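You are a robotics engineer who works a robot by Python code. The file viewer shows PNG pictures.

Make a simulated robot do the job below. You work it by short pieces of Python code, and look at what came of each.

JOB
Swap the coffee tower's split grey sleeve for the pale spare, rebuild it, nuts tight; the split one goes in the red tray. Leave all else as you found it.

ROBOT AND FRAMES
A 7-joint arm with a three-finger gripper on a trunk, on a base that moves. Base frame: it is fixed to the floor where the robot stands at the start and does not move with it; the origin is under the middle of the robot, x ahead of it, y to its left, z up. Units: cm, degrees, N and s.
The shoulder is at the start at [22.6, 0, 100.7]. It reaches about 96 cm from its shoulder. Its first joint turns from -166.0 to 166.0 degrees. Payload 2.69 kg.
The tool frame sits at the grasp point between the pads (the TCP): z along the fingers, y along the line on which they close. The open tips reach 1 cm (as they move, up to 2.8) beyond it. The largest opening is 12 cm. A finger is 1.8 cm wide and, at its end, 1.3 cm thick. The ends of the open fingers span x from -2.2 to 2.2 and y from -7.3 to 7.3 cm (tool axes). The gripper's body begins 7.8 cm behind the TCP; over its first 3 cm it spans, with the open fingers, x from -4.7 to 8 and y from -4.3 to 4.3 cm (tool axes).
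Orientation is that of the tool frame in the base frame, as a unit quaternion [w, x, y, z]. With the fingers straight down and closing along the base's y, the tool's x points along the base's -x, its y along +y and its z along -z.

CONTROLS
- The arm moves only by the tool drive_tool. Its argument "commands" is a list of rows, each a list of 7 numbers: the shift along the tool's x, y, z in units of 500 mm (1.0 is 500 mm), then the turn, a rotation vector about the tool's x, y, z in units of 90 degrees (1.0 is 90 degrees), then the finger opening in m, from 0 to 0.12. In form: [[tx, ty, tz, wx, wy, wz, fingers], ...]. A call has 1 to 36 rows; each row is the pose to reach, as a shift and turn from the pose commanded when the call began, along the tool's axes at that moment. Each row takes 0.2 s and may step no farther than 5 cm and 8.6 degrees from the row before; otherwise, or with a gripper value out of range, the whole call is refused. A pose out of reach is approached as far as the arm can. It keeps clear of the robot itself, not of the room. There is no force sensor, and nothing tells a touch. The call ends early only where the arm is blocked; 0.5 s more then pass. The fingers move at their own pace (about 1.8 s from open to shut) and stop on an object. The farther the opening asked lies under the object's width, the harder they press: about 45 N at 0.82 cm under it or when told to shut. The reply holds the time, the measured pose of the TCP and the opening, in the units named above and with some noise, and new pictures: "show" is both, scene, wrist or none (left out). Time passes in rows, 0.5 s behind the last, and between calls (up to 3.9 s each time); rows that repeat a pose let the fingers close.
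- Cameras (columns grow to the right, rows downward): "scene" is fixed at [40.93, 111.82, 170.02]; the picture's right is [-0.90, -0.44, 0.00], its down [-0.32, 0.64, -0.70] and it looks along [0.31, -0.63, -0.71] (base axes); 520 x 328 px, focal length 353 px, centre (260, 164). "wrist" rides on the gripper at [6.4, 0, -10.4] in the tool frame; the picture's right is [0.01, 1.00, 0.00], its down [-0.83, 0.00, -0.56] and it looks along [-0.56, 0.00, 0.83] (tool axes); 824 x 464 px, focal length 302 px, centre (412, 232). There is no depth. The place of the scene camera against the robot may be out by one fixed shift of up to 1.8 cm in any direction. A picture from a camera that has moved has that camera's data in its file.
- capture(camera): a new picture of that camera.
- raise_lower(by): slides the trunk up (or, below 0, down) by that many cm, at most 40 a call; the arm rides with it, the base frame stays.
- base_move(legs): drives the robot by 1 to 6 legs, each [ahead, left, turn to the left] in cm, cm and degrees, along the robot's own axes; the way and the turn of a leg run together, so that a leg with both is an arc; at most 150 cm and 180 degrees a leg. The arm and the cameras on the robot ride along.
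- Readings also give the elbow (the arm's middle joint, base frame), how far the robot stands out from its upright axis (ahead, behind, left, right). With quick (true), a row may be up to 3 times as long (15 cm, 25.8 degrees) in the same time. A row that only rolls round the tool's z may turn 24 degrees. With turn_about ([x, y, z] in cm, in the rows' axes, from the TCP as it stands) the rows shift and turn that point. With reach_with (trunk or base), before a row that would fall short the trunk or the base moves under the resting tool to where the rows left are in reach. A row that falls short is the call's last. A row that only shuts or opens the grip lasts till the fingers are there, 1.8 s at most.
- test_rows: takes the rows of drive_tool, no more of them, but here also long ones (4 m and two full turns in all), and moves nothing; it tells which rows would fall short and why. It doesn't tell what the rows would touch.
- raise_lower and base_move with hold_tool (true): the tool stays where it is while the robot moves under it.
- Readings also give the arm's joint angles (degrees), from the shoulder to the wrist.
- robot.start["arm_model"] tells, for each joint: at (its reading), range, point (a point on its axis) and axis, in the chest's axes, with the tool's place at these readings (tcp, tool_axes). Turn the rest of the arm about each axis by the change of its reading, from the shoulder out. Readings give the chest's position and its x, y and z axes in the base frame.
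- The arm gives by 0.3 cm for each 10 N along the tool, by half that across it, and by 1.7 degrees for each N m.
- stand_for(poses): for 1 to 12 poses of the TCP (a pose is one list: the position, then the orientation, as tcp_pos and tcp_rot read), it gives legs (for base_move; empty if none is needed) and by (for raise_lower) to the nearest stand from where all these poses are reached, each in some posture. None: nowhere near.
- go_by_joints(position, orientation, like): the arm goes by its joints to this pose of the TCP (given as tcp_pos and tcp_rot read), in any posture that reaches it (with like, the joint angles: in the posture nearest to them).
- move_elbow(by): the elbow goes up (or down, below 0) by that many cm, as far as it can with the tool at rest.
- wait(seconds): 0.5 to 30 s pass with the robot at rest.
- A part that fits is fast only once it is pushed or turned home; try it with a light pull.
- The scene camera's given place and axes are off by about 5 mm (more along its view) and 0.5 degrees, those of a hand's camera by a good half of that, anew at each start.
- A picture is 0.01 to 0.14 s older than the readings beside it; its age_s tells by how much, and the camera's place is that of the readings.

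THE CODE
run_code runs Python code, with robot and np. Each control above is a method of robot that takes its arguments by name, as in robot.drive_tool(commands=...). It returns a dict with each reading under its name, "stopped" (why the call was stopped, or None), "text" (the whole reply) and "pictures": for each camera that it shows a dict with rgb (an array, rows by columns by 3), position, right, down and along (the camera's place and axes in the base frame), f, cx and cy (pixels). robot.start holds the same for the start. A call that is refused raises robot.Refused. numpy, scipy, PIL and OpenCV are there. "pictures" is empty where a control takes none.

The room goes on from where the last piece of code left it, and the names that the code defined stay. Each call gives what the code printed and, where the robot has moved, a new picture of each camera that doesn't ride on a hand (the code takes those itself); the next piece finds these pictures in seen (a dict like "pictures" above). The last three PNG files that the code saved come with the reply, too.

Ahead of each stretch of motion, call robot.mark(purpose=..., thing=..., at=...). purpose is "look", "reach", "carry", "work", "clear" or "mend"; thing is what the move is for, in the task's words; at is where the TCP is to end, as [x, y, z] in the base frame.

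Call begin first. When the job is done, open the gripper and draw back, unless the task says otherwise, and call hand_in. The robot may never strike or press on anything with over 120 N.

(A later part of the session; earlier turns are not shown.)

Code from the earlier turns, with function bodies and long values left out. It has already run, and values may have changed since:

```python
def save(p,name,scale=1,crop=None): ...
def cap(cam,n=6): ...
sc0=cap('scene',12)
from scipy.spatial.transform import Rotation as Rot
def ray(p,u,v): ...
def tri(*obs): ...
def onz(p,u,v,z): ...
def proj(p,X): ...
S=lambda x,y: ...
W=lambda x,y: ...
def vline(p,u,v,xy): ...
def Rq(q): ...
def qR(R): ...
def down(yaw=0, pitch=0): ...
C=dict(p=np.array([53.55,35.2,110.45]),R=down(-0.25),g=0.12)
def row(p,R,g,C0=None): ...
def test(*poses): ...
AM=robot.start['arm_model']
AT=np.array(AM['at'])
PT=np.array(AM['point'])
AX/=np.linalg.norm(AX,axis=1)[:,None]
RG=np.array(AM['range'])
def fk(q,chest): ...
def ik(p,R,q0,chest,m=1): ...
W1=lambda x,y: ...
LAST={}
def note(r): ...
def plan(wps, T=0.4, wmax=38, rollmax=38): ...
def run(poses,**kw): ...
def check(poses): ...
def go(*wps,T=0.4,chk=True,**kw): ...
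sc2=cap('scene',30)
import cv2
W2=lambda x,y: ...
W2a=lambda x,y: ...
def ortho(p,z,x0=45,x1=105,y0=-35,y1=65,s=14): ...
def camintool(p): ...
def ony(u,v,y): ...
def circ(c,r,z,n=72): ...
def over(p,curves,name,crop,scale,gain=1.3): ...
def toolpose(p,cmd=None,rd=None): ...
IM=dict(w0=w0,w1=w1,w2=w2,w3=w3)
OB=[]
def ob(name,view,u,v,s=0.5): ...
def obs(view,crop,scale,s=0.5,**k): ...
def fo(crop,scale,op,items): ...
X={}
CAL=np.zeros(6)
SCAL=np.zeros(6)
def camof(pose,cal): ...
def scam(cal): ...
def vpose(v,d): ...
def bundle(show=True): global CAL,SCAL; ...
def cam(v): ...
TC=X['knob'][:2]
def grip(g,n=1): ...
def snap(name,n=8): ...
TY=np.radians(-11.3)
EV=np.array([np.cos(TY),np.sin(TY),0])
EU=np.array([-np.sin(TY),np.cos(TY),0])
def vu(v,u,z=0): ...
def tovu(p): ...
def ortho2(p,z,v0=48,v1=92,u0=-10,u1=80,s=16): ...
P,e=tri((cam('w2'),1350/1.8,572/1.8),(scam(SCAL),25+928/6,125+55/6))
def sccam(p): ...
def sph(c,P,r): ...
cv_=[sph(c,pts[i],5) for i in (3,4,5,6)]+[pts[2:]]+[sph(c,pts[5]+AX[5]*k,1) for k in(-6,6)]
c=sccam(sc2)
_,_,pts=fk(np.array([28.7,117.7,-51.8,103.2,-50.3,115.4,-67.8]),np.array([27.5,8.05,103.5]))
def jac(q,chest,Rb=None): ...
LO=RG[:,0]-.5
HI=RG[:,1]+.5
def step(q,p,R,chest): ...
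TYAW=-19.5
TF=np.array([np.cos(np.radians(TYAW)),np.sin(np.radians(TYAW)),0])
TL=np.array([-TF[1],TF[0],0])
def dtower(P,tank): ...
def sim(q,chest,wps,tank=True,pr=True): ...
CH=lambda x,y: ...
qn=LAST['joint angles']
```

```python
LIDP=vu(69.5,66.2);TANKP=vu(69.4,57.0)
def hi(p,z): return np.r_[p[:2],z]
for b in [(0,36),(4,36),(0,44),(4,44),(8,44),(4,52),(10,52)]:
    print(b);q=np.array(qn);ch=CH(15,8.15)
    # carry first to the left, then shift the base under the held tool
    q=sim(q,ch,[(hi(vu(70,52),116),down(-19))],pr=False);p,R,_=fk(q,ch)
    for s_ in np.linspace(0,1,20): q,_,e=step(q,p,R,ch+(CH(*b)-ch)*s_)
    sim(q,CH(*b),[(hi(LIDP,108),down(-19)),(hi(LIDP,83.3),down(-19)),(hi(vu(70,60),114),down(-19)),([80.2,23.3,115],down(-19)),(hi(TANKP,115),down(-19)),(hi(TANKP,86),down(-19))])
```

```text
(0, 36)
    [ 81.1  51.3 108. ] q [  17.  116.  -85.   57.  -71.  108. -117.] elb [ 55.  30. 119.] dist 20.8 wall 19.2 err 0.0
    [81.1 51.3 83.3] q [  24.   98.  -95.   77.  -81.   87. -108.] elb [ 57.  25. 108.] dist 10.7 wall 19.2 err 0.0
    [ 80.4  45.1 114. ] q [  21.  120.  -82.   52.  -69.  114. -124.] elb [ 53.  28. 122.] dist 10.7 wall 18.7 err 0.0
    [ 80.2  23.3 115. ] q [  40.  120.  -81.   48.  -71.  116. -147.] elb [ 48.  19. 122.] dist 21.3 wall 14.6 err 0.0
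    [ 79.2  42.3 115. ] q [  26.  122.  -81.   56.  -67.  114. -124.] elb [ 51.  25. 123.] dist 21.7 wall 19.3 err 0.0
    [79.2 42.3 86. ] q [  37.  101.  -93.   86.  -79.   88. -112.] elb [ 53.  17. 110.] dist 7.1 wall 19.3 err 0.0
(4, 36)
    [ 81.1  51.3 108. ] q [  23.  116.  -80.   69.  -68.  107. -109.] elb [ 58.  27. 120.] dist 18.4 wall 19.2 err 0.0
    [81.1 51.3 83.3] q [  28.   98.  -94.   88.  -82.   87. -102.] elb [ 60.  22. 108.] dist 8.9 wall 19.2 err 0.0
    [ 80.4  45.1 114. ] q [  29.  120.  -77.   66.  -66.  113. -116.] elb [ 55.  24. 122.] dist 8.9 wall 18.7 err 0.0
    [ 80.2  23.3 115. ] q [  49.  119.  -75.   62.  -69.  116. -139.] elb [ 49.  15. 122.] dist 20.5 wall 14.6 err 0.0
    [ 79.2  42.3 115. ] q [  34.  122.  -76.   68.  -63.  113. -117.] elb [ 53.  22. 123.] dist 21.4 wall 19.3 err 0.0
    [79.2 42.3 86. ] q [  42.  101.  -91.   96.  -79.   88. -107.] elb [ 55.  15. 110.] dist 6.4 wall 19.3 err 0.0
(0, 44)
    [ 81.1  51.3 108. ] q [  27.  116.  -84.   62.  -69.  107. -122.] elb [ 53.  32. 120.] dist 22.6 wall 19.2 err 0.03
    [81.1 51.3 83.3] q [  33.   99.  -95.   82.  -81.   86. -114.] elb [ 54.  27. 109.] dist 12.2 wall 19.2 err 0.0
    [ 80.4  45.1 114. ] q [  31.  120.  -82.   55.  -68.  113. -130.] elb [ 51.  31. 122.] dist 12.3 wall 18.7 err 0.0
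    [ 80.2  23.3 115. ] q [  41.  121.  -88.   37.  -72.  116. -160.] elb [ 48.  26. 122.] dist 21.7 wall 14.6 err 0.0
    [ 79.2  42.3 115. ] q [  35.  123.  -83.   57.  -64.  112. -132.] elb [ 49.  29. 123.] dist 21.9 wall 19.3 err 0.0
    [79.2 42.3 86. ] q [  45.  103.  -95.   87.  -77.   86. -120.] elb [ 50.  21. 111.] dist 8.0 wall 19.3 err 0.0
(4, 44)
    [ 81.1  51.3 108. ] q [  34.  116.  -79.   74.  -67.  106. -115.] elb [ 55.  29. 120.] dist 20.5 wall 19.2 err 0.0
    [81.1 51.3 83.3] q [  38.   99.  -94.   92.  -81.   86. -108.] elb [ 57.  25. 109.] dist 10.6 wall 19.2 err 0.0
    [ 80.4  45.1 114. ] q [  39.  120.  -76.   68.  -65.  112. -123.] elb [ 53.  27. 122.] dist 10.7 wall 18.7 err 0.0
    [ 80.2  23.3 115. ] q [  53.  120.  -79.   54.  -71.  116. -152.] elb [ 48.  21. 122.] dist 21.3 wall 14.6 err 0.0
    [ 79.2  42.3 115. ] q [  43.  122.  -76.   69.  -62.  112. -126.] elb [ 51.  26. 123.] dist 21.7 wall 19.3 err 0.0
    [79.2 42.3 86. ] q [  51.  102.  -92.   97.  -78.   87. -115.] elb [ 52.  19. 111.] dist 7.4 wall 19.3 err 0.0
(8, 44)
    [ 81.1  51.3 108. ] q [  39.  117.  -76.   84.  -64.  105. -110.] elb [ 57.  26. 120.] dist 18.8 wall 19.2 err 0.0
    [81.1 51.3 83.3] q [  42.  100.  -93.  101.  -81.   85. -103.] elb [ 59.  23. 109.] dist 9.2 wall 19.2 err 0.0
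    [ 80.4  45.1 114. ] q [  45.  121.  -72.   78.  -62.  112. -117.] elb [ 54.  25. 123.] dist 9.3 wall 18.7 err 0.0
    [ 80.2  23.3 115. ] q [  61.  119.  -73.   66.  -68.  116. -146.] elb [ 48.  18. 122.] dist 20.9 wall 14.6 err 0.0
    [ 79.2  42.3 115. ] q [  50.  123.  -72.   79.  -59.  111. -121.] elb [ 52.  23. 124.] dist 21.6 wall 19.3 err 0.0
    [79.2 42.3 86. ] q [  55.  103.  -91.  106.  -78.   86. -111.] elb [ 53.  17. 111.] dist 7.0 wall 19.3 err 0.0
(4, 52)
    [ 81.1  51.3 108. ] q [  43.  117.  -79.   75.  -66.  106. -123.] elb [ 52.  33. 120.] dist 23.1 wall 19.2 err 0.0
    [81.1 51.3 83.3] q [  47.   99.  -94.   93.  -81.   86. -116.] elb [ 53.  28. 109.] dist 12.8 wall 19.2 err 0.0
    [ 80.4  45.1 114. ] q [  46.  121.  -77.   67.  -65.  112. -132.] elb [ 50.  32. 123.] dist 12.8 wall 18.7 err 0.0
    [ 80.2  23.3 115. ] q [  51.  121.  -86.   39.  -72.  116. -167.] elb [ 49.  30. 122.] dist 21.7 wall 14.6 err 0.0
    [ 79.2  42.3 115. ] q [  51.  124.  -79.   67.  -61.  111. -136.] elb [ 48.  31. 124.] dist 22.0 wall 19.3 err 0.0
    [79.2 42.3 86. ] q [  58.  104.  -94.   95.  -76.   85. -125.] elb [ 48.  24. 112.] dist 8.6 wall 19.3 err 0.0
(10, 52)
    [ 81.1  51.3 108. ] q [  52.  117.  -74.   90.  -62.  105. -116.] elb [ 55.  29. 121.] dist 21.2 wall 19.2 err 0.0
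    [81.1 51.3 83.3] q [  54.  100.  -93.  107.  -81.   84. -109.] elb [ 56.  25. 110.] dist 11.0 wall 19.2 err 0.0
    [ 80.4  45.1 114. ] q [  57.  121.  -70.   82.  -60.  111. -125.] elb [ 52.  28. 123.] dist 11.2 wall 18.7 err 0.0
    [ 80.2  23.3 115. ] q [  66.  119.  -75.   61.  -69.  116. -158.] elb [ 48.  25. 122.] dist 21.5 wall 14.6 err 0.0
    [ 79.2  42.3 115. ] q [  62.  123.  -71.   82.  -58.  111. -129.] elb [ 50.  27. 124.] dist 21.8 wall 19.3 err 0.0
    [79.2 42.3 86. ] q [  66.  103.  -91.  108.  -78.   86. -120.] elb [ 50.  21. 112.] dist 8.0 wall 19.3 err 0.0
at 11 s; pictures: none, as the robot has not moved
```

```python
def resync(r):
    # after a base move: new commanded pose from the readings and the hand camera's place
    p=robot.capture(camera='wrist')['pictures']['wrist'];P,R=toolpose(p,None,(r['tcp_pos'],r['tcp_rot']))
    C['p']=P;C['R']=R;note(r)
LIDP=vu(70.0,65.8);TANKP=vu(69.6,56.6)
robot.mark(purpose='carry',thing="lid",at=list(hi(LIDP,83.4)))
r=robot.base_move(legs=[[-12.1,29.8,0]]);print(r['text']);resync(r)
CHEST=np.array(r['chest position'])
sim(r['joint angles'],CHEST,[(hi(vu(66,64.5),104),down(-30)),(hi(LIDP,88),down(-30)),(hi(LIDP,83.3),down(-30))])
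```

```text
time: 13.7
tcp_pos: [68.41, 53.04, 118.16]
tcp_rot: [-0.001, 0.165, 0.986, -0.001]
grip_width: 1.7
joint angles: [30.4, 123.4, -65.6, 81.0, -57.1, 115.4, -95.9]
elbow: [52.3, 25.62, 124.81]
trunk travel left (down, up): [-61.3, 0.1]
robot x, y, heading: [3.37, 38.2, -0.5]
stands out: [70.2, 30.6, 30.6, 30.6]
chest position: [15.67, 37.72, 103.58]
chest axes: [[1.0, -0.0076, 0.0001], [0.0076, 1.0, -0.0002], [-0.0001, 0.0002, 1.0]]
t 13.7 stop None tcp [68.41, 53.04, 118.16] err [0.05 0.06 0.04] [-0.  -0.  -0.1] grip 1.7 q [30.4, 123.4, -65.6, 81.0, -57.1, 115.4, -95.9] elb [52.3, 25.62, 124.81] trunk 0.1
    [ 77.4  50.3 104. ] q [ 32. 112. -78.  84. -69. 104. -93.] elb [ 56.  23. 118.] dist 17.8 wall 22.7 err 0.0
    [81.5 50.8 88. ] q [ 30. 100. -89.  85. -80.  91. -95.] elb [ 58.  23. 110.] dist 10.0 wall 18.7 err 0.0
    [81.5 50.8 83.3] q [ 30.  97. -93.  86. -83.  88. -94.] elb [ 58.  23. 108.] dist 9.2 wall 18.7 err 0.03
at 14 s; pictures: scene
```

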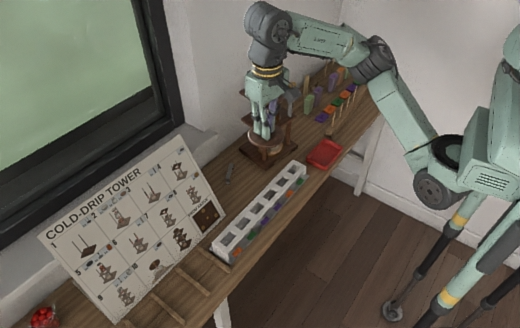

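```python
c=snap('w5');save(c,'a.png',1.8)
go(dict(p=hi(vu(68,64.8),104),R=down(-30),v=20),dict(p=hi(LIDP,94),v=16),dict(p=hi(LIDP,86.5),v=10))
c=snap('w6');over(c,[circ(LIDP,4.3,80.1),circ(TANKP,4.0,79.05)],'b.png',(0,0,824,464),1.8)
s_=cap('scene',12);save(s_,'c.png',8,(170,90,300,220))
```

```text
t 16.7 stop None tcp [81.46, 50.86, 86.5] err [-0.08  0.05 -0.  ] [-0.   0.4  0.2] grip 1.7 q [29.3, 98.5, -89.8, 84.9, -81.3, 91.1, -94.9] elb [58.44, 23.22, 108.94] trunk 0.1
at 17 s; pictures: scene, a.png, b.png, c.png
```

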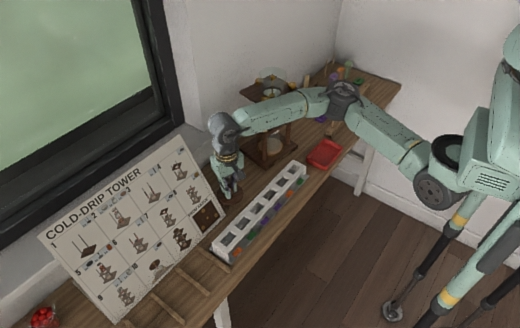

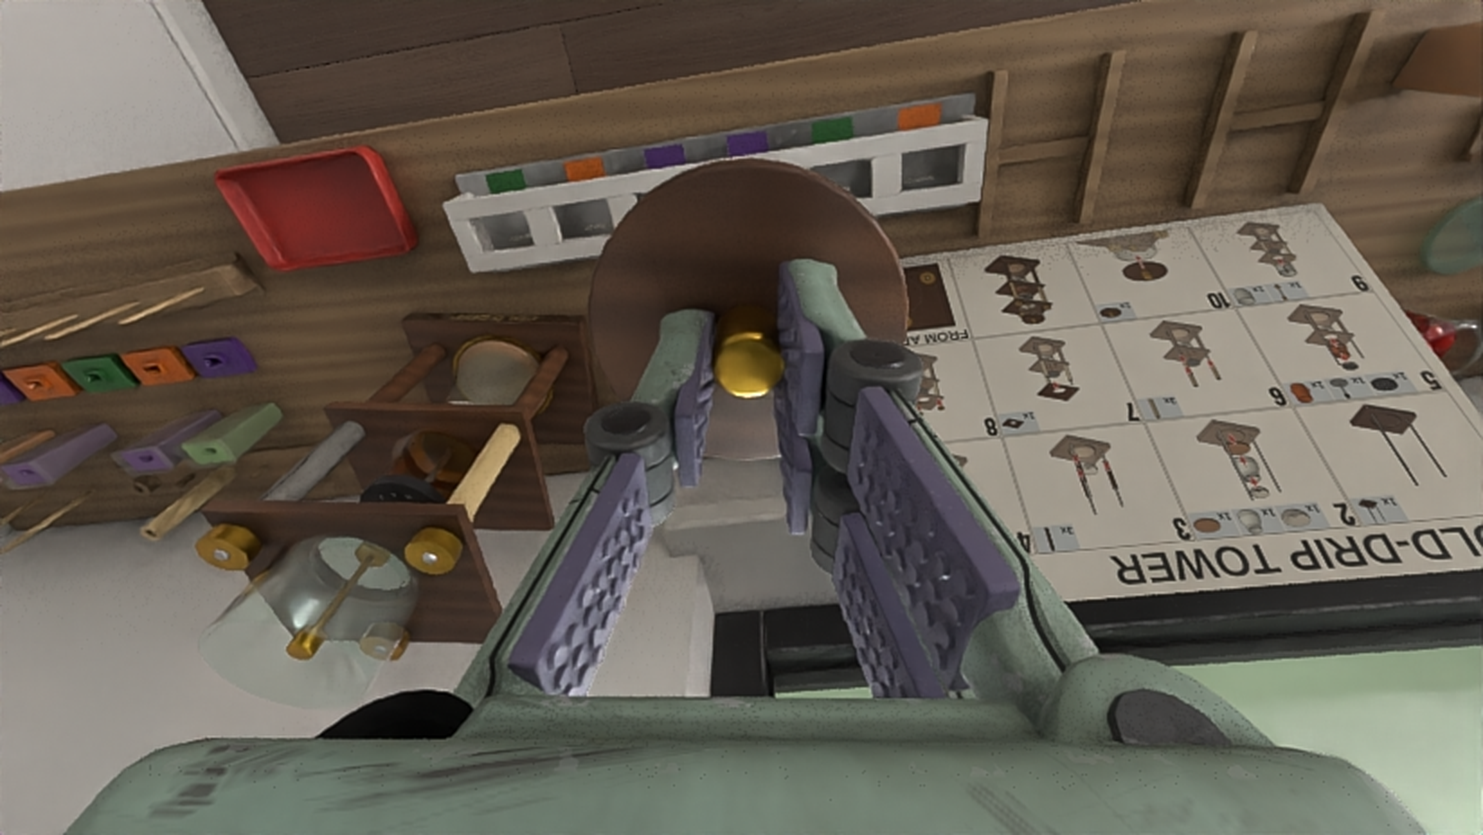

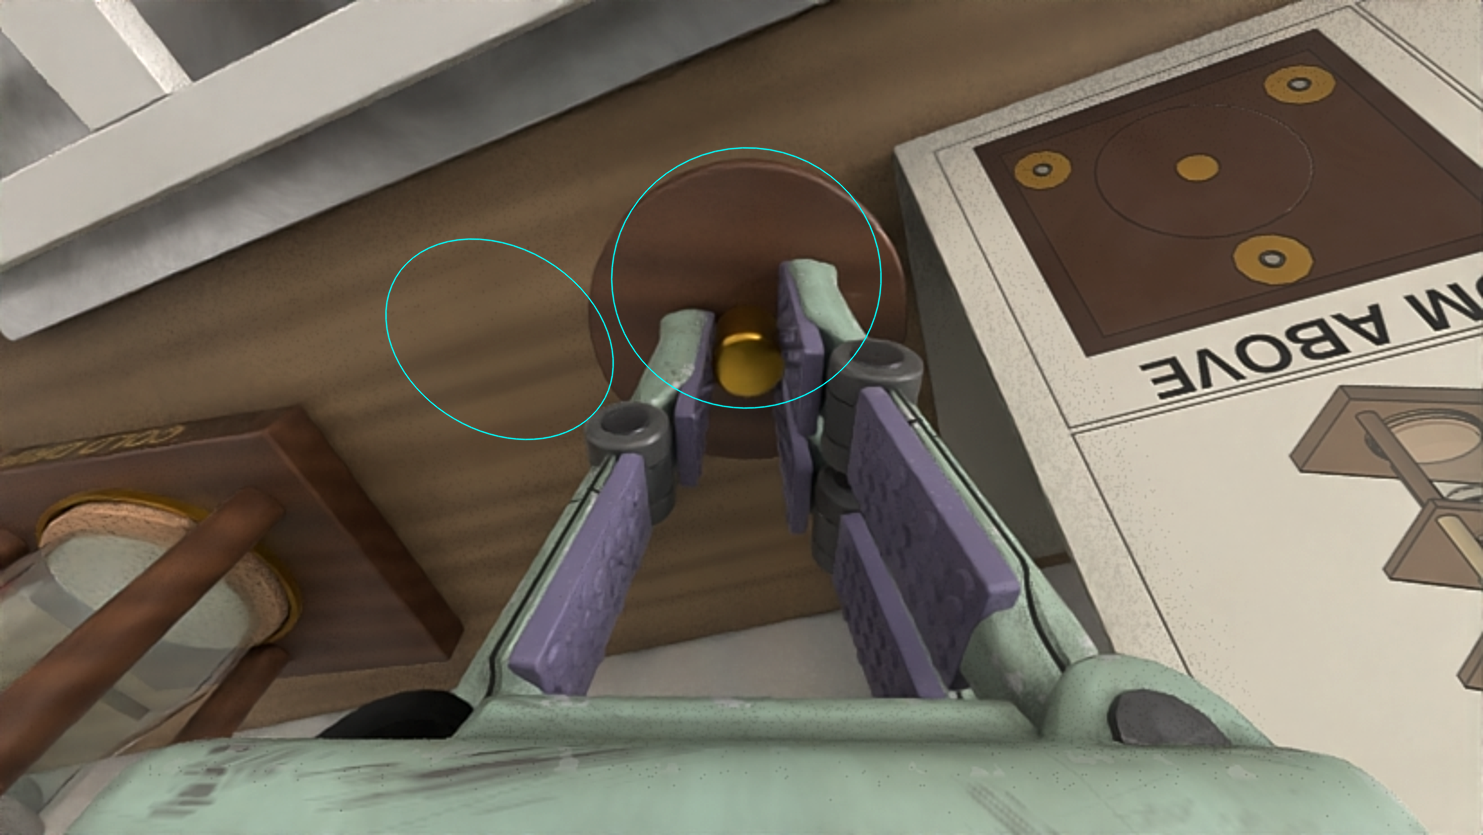

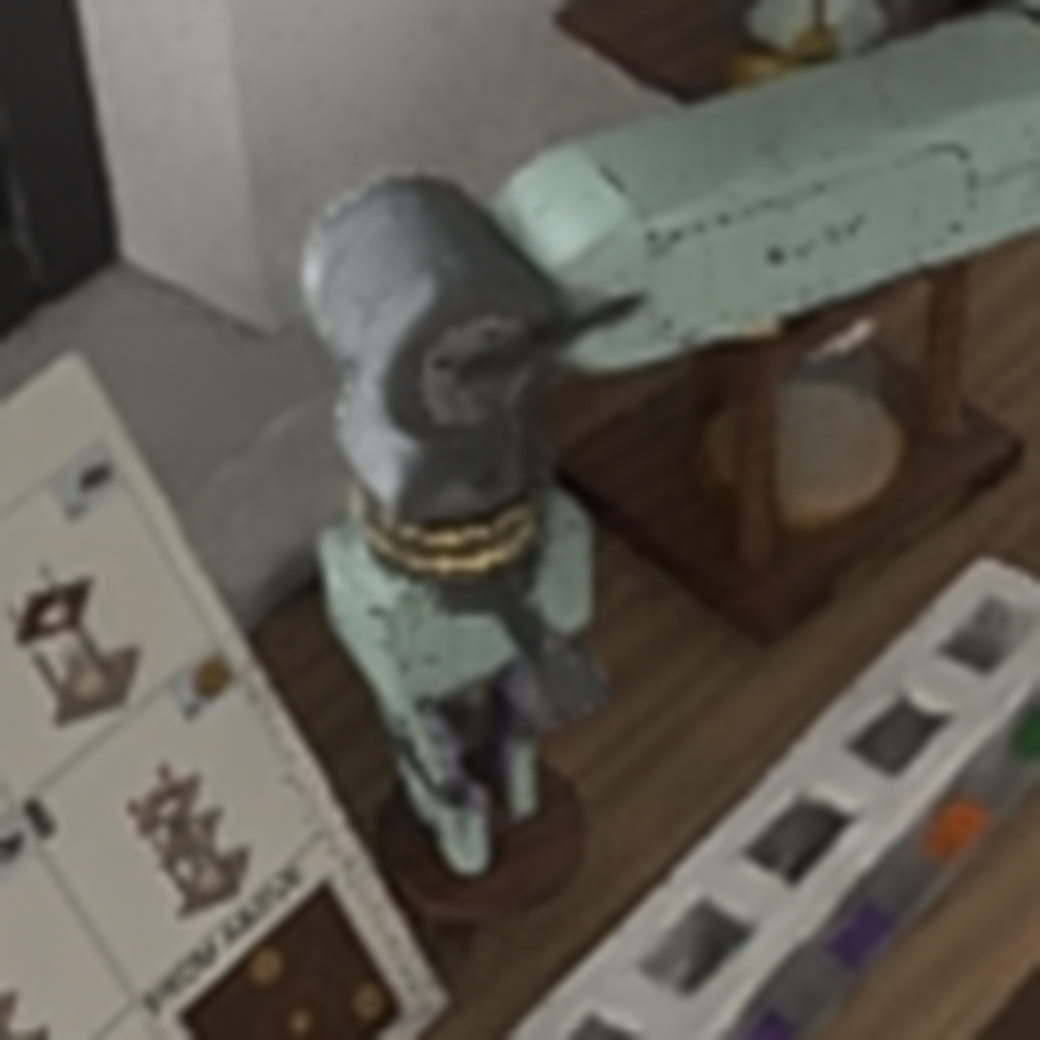

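```python
OB[:]=[o for o in OB if o[0] not in('sill','tcorner','green')]
obs('w6',(0,0),1.8,.8,bFL=(268,430),card=(893,148),bBL=(447,659))
obs('w5',(0,0),1.8,.6,rodR=(221,553),rodL=(429,553),rodB=(381,646),pFL=(457,519),pFR=(198,512),pBL=(487,643),mFL=(519,412),mFR=(328,409),bFR=(403,321),bFL=(586,322),spare=(152,532),purple=(214,358),orange=(153,367),mouldb=(456,174))
obs('sc',(215,45),8,.8,bBL=(195,828))
bundle()
c=cam('w6')
print(vline(c,302/1.8,407/1.8,X['bFL'][:2]),vline(c,463/1.8,628/1.8,X['bBL'][:2]))
over(cam('w5'),[],'a.png',(90,260,300,410),7)
```

```text
big purple w1 [-1.9  0.6]
  big pBL sc [ 4.1 -1.6]
  big bFL sc [0.1 2.4]
  big rodL w5 [-0.  3.]
  big pFL w5 [-0.6 -1.9]
  big mFR w5 [-1.8 -0.4]
  big bFL w5 [-3.2  0.3]
  big orange w5 [ 1.5 -0.1]
cal [ 0.02 -0.05  0.06  0.24 -0.06 -0.04] scene [ 0.01  0.4   0.72 -0.06  0.05 -0.12] fingers [0.86 1.3  4.88 0.18 2.79 0.95] [5.5, 12.0] cost 90.0
bBL [89.91 29.64 81.61]
bFL [77.27 33.35 80.79]
bFR [71.65 17.53 80.84]
card [79.94 56.54 79.6 ]
holder [ 79.26 -25.01  80.81]
knob [ 80.21  23.3  114.39]
mFL [77.94 31.95 94.61]
mFR [73.07 18.1  94.58]
mouldb [62.39 29.24 79.66]
orange [ 68.14 -10.56  80.  ]
pBL [ 88.11  28.   106.64]
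pBR [ 84.62  13.85 105.57]
pFL [ 77.98  31.99 105.63]
pFR [ 73.    18.06 105.71]
purple [69.31 -4.14 79.82]
rodB [ 87.46  18.88 105.37]
rodL [ 79.36  29.99 107.14]
rodR [ 75.34  18.7  107.13]
spare [ 81.13 -14.92  89.66]
stand [98.81 53.22 79.37]
[77.35 33.35 79.12] [89.94 29.65 79.9 ]
at 17 s; pictures: a.png
```

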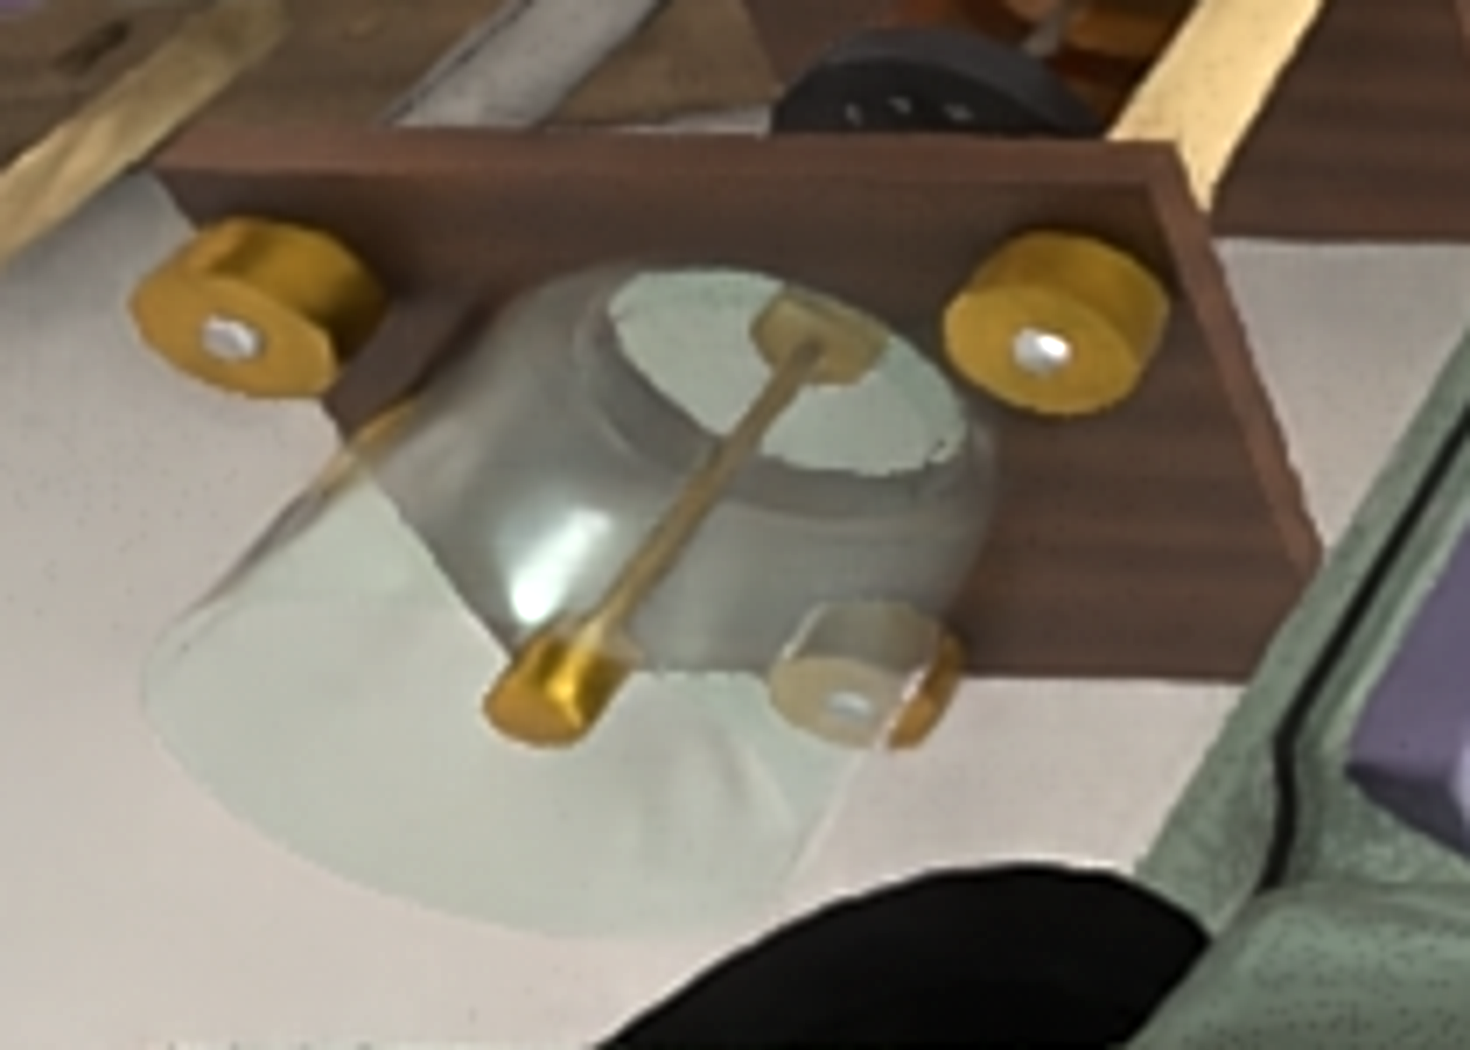

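```python
OB[:]=[o for o in OB if (o[0],o[1]) not in[('pBL','w5'),('bBL','sc'),('rodB','sc'),('rodL','w5'),('rodR','w5'),('pFL','w5'),('pFR','w5'),('bFL','w5'),('rodB','w5')]]
obs('w5',(90,260),7,.5,rodL=(1043,353),rodR=(228,343),pFL=(1150,186),pFR=(150,172),rodB=(848,705))
X.pop('pBL');X.pop('rodB');bundle(False);print(X['rodR'],X['rodL'],CAL)
ZT=79.1
go(dict(p=hi(LIDP,84.0),v=6),dict(p=hi(LIDP,83.15),v=2))
c=snap('w7');print(camintool(IM['w7']));over(c,[circ(LIDP,4.3,83.15-3.2),circ(LIDP,.85,83.15-1.25)],'a.png',(270,50,560,270),5)
```

```text
big purple w1 [-1.8  0.5]
  big bFL sc [0.2 1.8]
  big mFR w5 [-1.7 -0.1]
  big orange w5 [1.4 0. ]
[ 75.36292482  18.6997292  107.13149043] [ 79.4015127   29.99926739 107.10819946] [ 0.0134846  -0.05607582  0.07779103  0.19928762 -0.0559053   0.0029294 ]
t 18.3 stop None tcp [81.47, 50.94, 83.41] err [-0.07  0.13  0.26] [-0.   0.4  0.2] grip 1.7 q [29.3, 96.2, -91.9, 85.7, -83.4, 88.7, -94.4] elb [58.65, 23.05, 107.47] trunk 0.1
(array([  6.385,  -0.093, -10.48 ]), [array([0.0074, 1.    , 0.0027]), array([-0.8344,  0.0077, -0.5511]), array([-0.5511,  0.0018,  0.8344])])
at 18 s; pictures: scene, a.png
```

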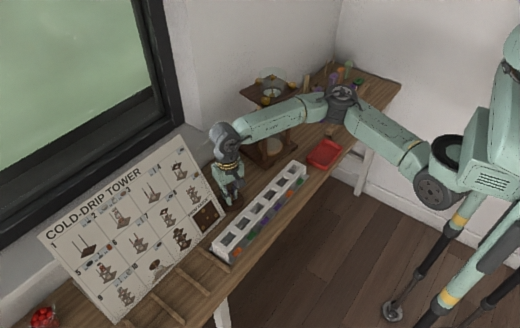

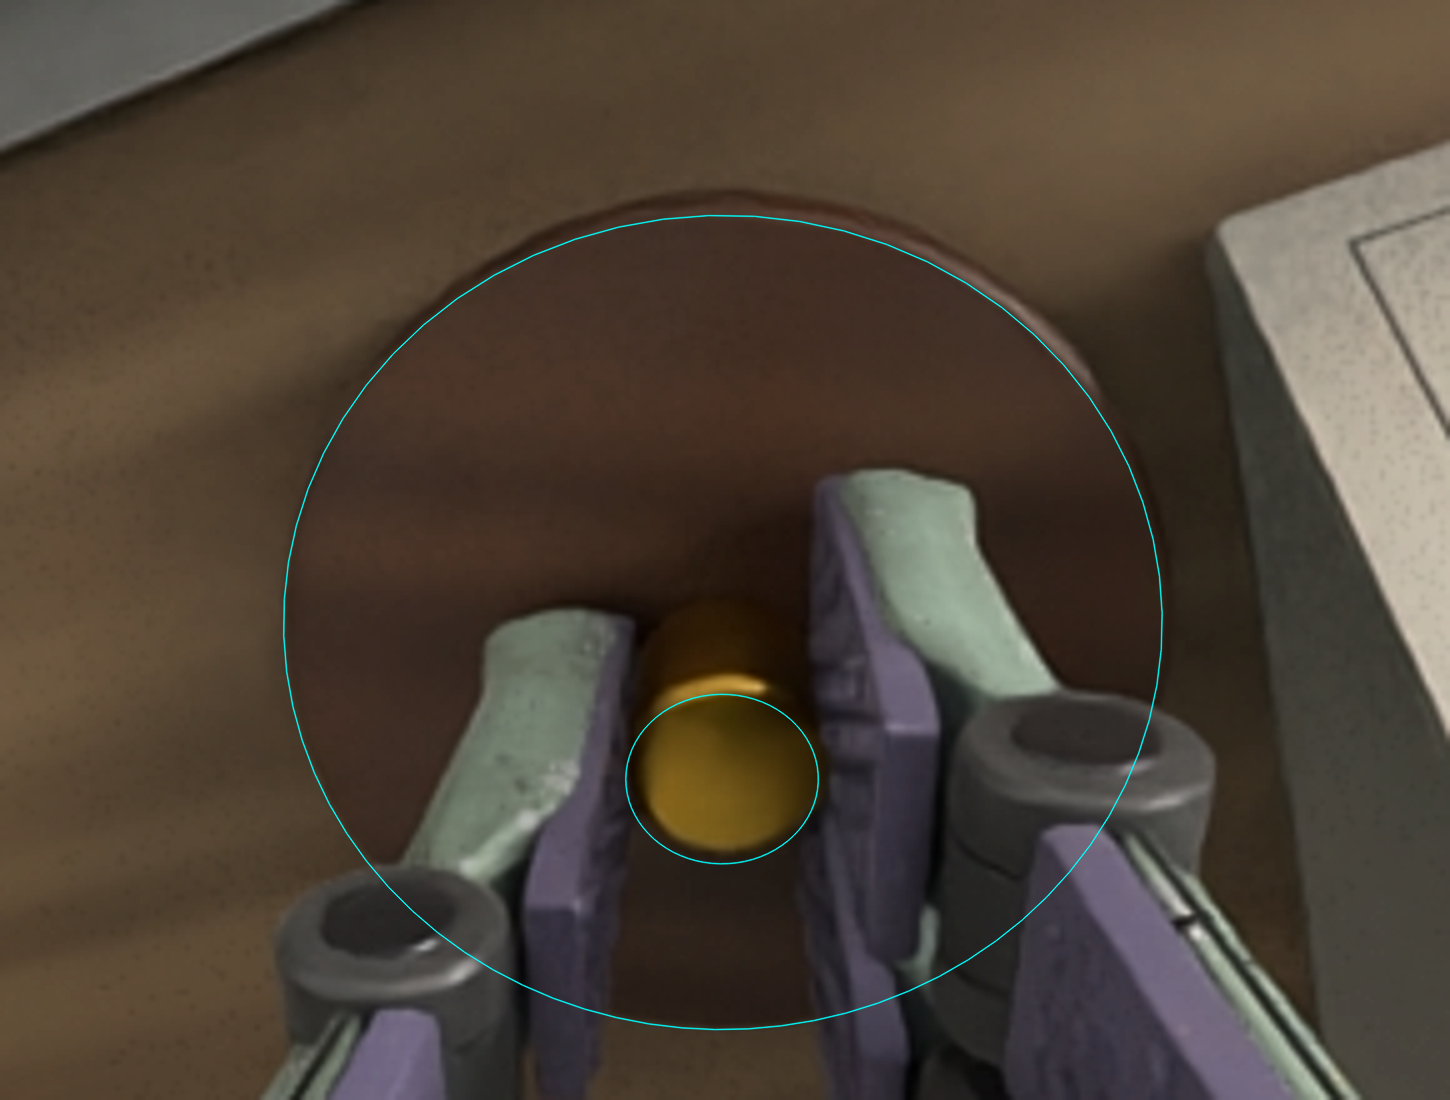

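```python
LIDZ=83.2
robot.mark(purpose='clear',thing="lid",at=list(hi(LIDP,92)))
grip(0.04)
robot.mark(purpose='reach',thing="water tank",at=[80.2,23.3,110.3])
TC=X['knob'][:2]
go(dict(p=hi(LIDP,90),v=14),dict(p=hi(vu(68.5,61),102),v=20,g=0.06),dict(p=hi(vu(70,53),115.3),R=down(-19.5),g=0.105,v=20),dict(p=hi(TC,115.3),v=14))
c=snap('w8');save(c,'a.png',1.8)
cs=[circ(TC,4.2,111.8),circ(TC,3.6,106),circ(TC,.7,110.9)]
over(c,cs,'b.png',(270,50,560,290),5)
over(cam('w5'),cs+[circ(TC,2.9,105.6)],'c.png',(90,260,300,410),7)
```

```text
t 19.1 stop None tcp [81.68, 50.95, 83.04] err [ 0.14  0.14 -0.11] [-0.   0.4  0.2] grip 3.95 q [29.3, 96.1, -92.1, 85.8, -83.5, 88.5, -94.4] elb [58.82, 23.01, 107.15] trunk 0.1
t 22.8 stop None tcp [80.46, 23.22, 115.12] err [ 0.21 -0.07 -0.18] [ 0.2  0.3 -0.4] grip 10.51 q [47.4, 120.3, -78.3, 56.6, -68.9, 115.4, -143.6] elb [48.68, 17.42, 122.47] trunk 0.1
at 23 s; pictures: scene, a.png, b.png, c.png
```

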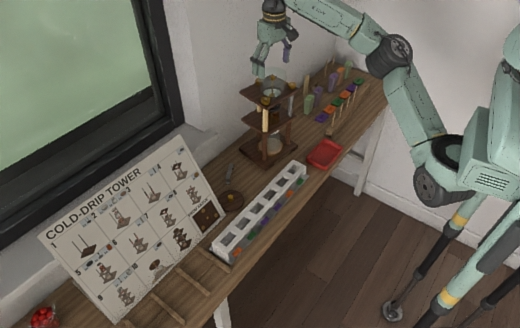

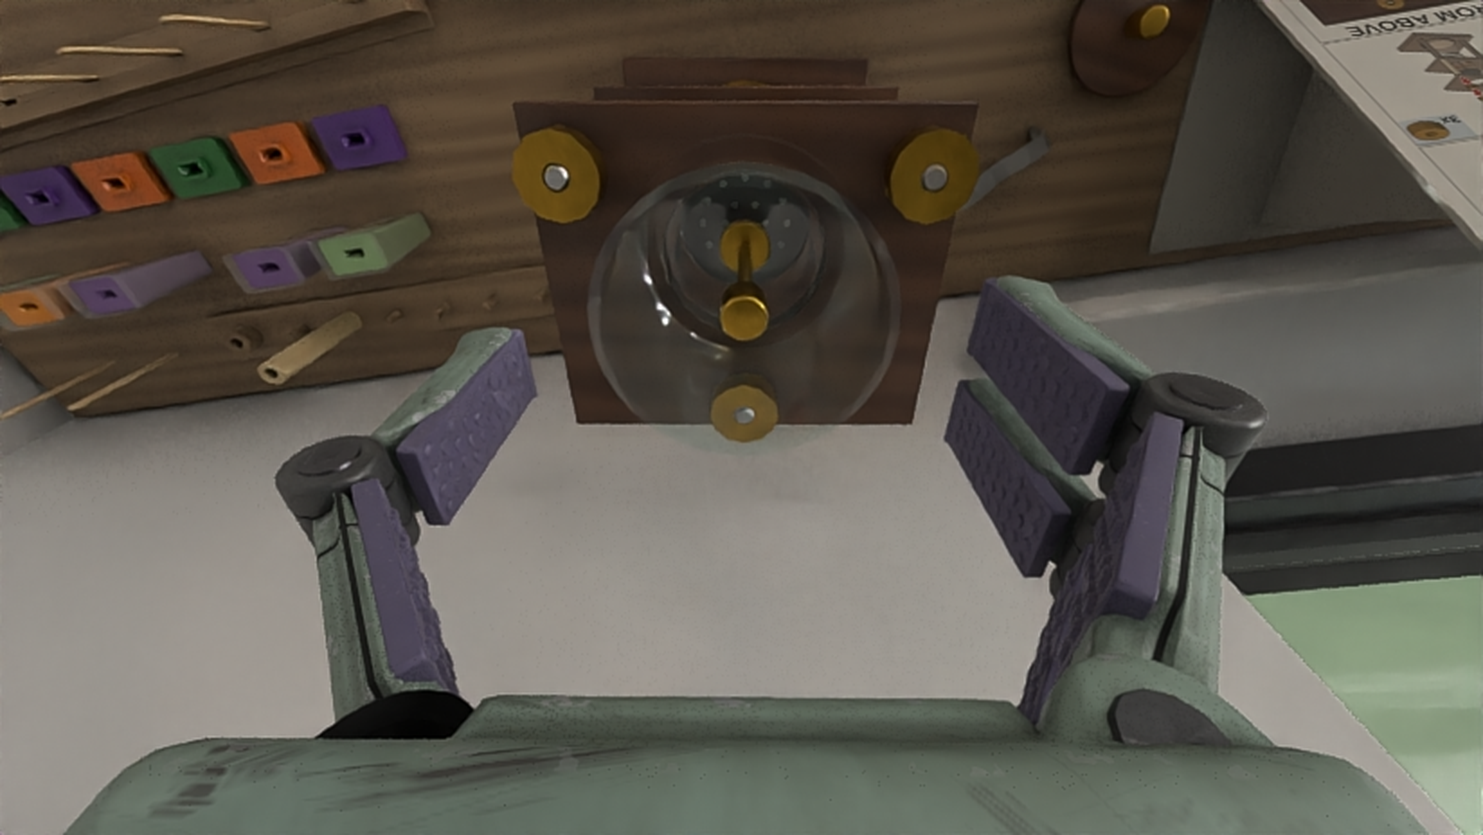

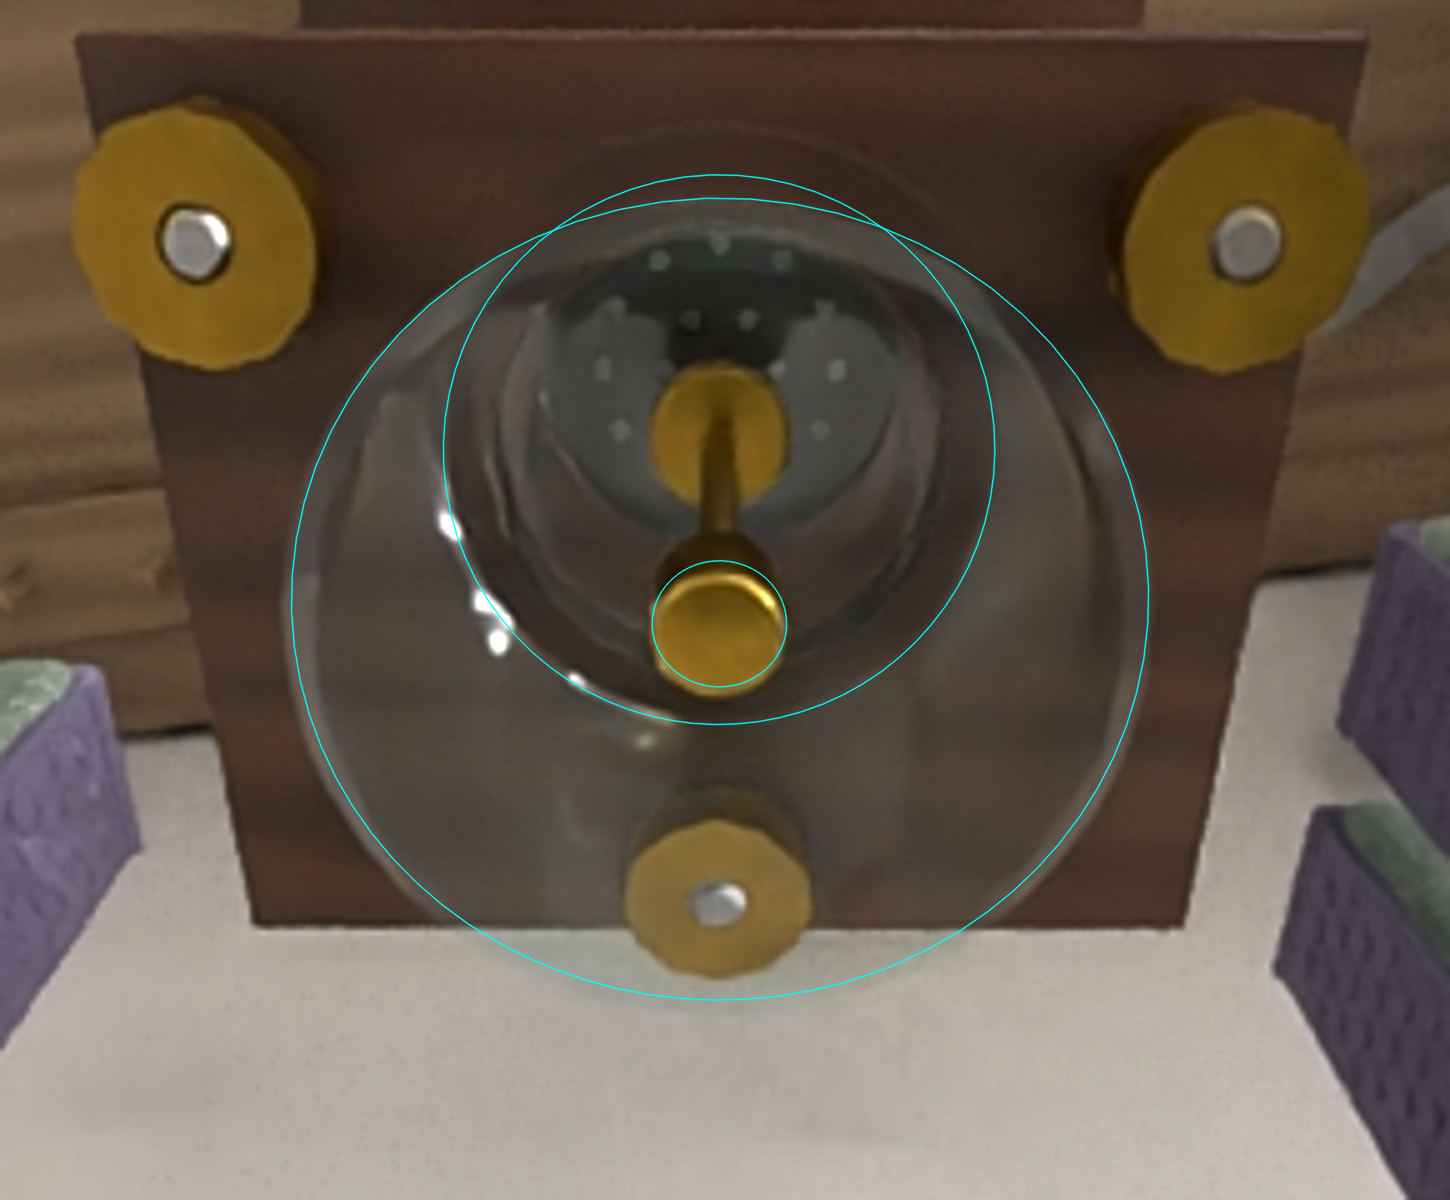

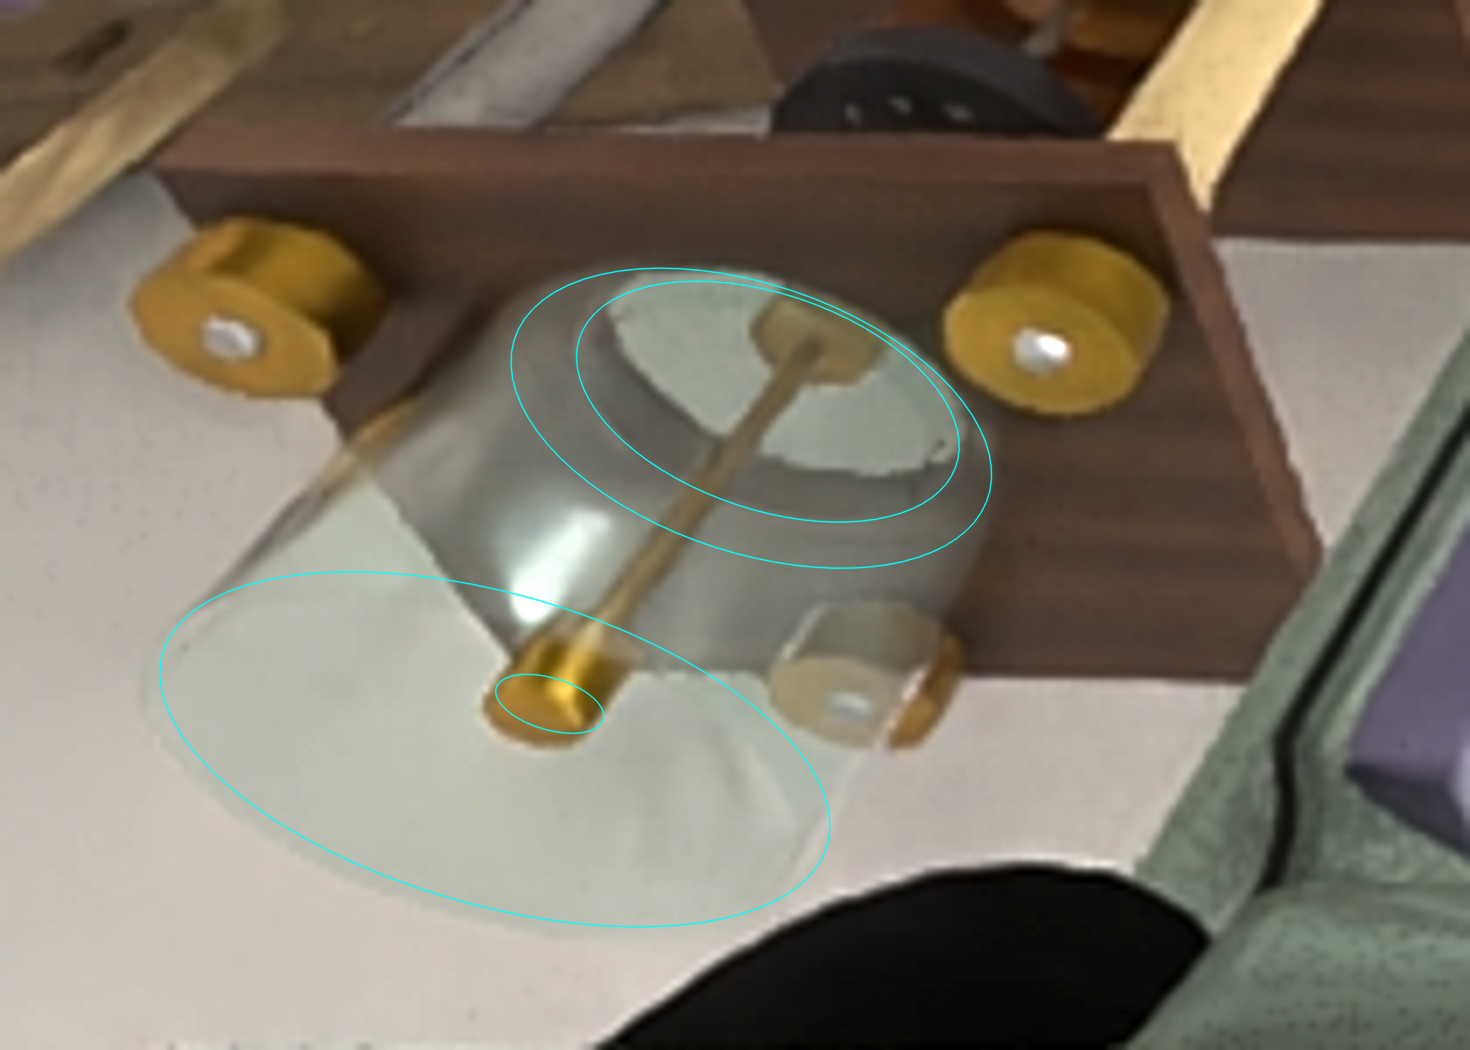

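```python
obs('w8',(270,50),5,.4,rodR=(194,243),rodL=(1248,243),rodB=(718,905),pFR=(77,37),pFL=(1367,42),pBR=(253,926),pBL=(1184,928))
obs('w8',(0,0),1.8,.7,mFR=(594,88),mFL=(898,89),bFR=(623,58),bFL=(867,60),spare=(271,372),holder=(238,341),stand=(1150,253),purple=(353,140),orange=(273,155))
fo((0,0),1.8,10.5,[(-1,(0,1),0,522,332),(-1,(0,-1),0,537,392),(1,(1,1),0,986,283),(1,(1,-1),0,968,348),(1,(-1,1),0,960,383),(1,(-1,-1),0,945,438)])
bundle()
TC=(X['knob'][:2]);print(TC)
go(dict(p=hi(TC,110.6),v=6,g=0.097))
grip(0.080)
c=snap('w9');save(c,'a.png',1.8)
```

```text
big purple w1 [-2.   0.4]
  big bFL sc [0.2 1.8]
  big mFL w5 [ 1.4 -0. ]
  big mFR w5 [-1.8 -0.1]
  big orange w5 [1.4 0.1]
cal [ 0.04 -0.05  0.08  0.24 -0.05 -0.01] scene [-0.03  0.87  0.91 -0.15  0.22 -0.05] fingers [0.86 1.31 4.89 0.18 2.84 1.61 0.98] [5.5, 10.5, 12.0] cost 64.5
bFL [77.26 33.28 80.78]
bFR [71.63 17.5  80.77]
card [79.95 56.53 79.54]
holder [ 79.28 -25.25  80.65]
knob [ 80.21  23.29 114.37]
mFL [77.99 31.96 94.52]
mFR [73.07 18.04 94.52]
mouldb [62.38 29.23 79.57]
orange [ 68.13 -10.79  79.79]
pBL [ 89.79  27.92 105.43]
pBR [ 84.72  13.76 105.48]
pFL [ 78.03  32.   105.53]
pFR [ 73.03  18.   105.6 ]
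purple [69.31 -4.35 79.61]
rodB [ 85.81  21.33 107.13]
rodL [ 79.36  29.99 107.13]
rodR [ 75.34  18.7  107.16]
spare [ 81.14 -15.08  89.52]
stand [98.87 53.22 79.3 ]
[80.2148159  23.28805748]
t 24.3 stop None tcp [80.29, 23.34, 110.58] err [ 0.08  0.05 -0.02] [-0.2  0.3 -0.2] grip 9.7 q [51.3, 116.5, -78.1, 65.6, -69.3, 110.9, -139.8] elb [48.33, 14.67, 120.23] trunk 0.1
t 25.6 stop None tcp [80.26, 23.34, 110.61] err [0.05 0.05 0.01] [-0.2  0.   0. ] grip 8.43 q [51.5, 116.6, -78.0, 65.8, -69.3, 110.8, -140.0] elb [47.62, 14.96, 120.33] trunk 0.1
at 26 s; pictures: scene, a.png
```

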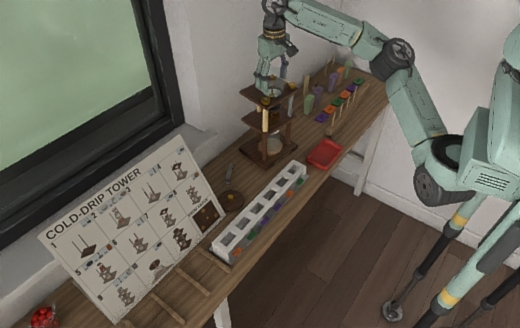

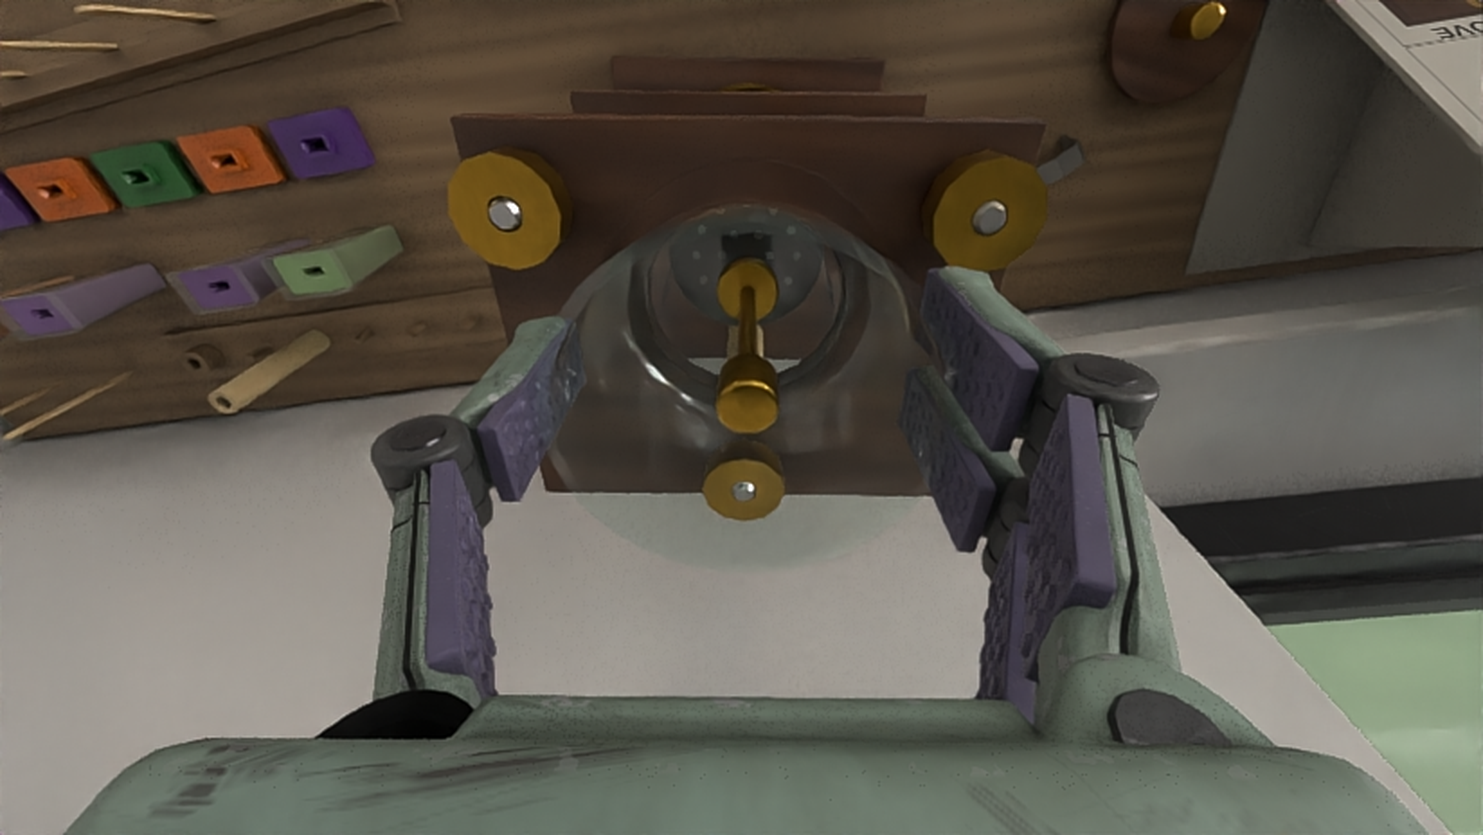

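```python
robot.mark(purpose='carry',thing="water tank",at=list(hi(TANKP,86)))
go(dict(p=hi(TC,112.6),v=3),dict(p=hi(TC,116.8),v=6))
c=snap('w10');save(c,'a.png',1.8)
s_=cap('scene',30);sT=sccam(s_)
over(sT,[hi(TC,z) for z in (108,109,110,111,112)],'b.png',(235,45,310,120),14,1.6)
```

```text
t 27.9 stop None tcp [80.26, 23.26, 116.92] err [ 0.05 -0.03  0.12] [-0.1  0.   0. ] grip 8.43 q [46.6, 123.4, -81.7, 53.6, -65.8, 115.2, -146.0] elb [48.31, 18.43, 123.92] trunk 0.1
at 28 s; pictures: scene, a.png, b.png
```

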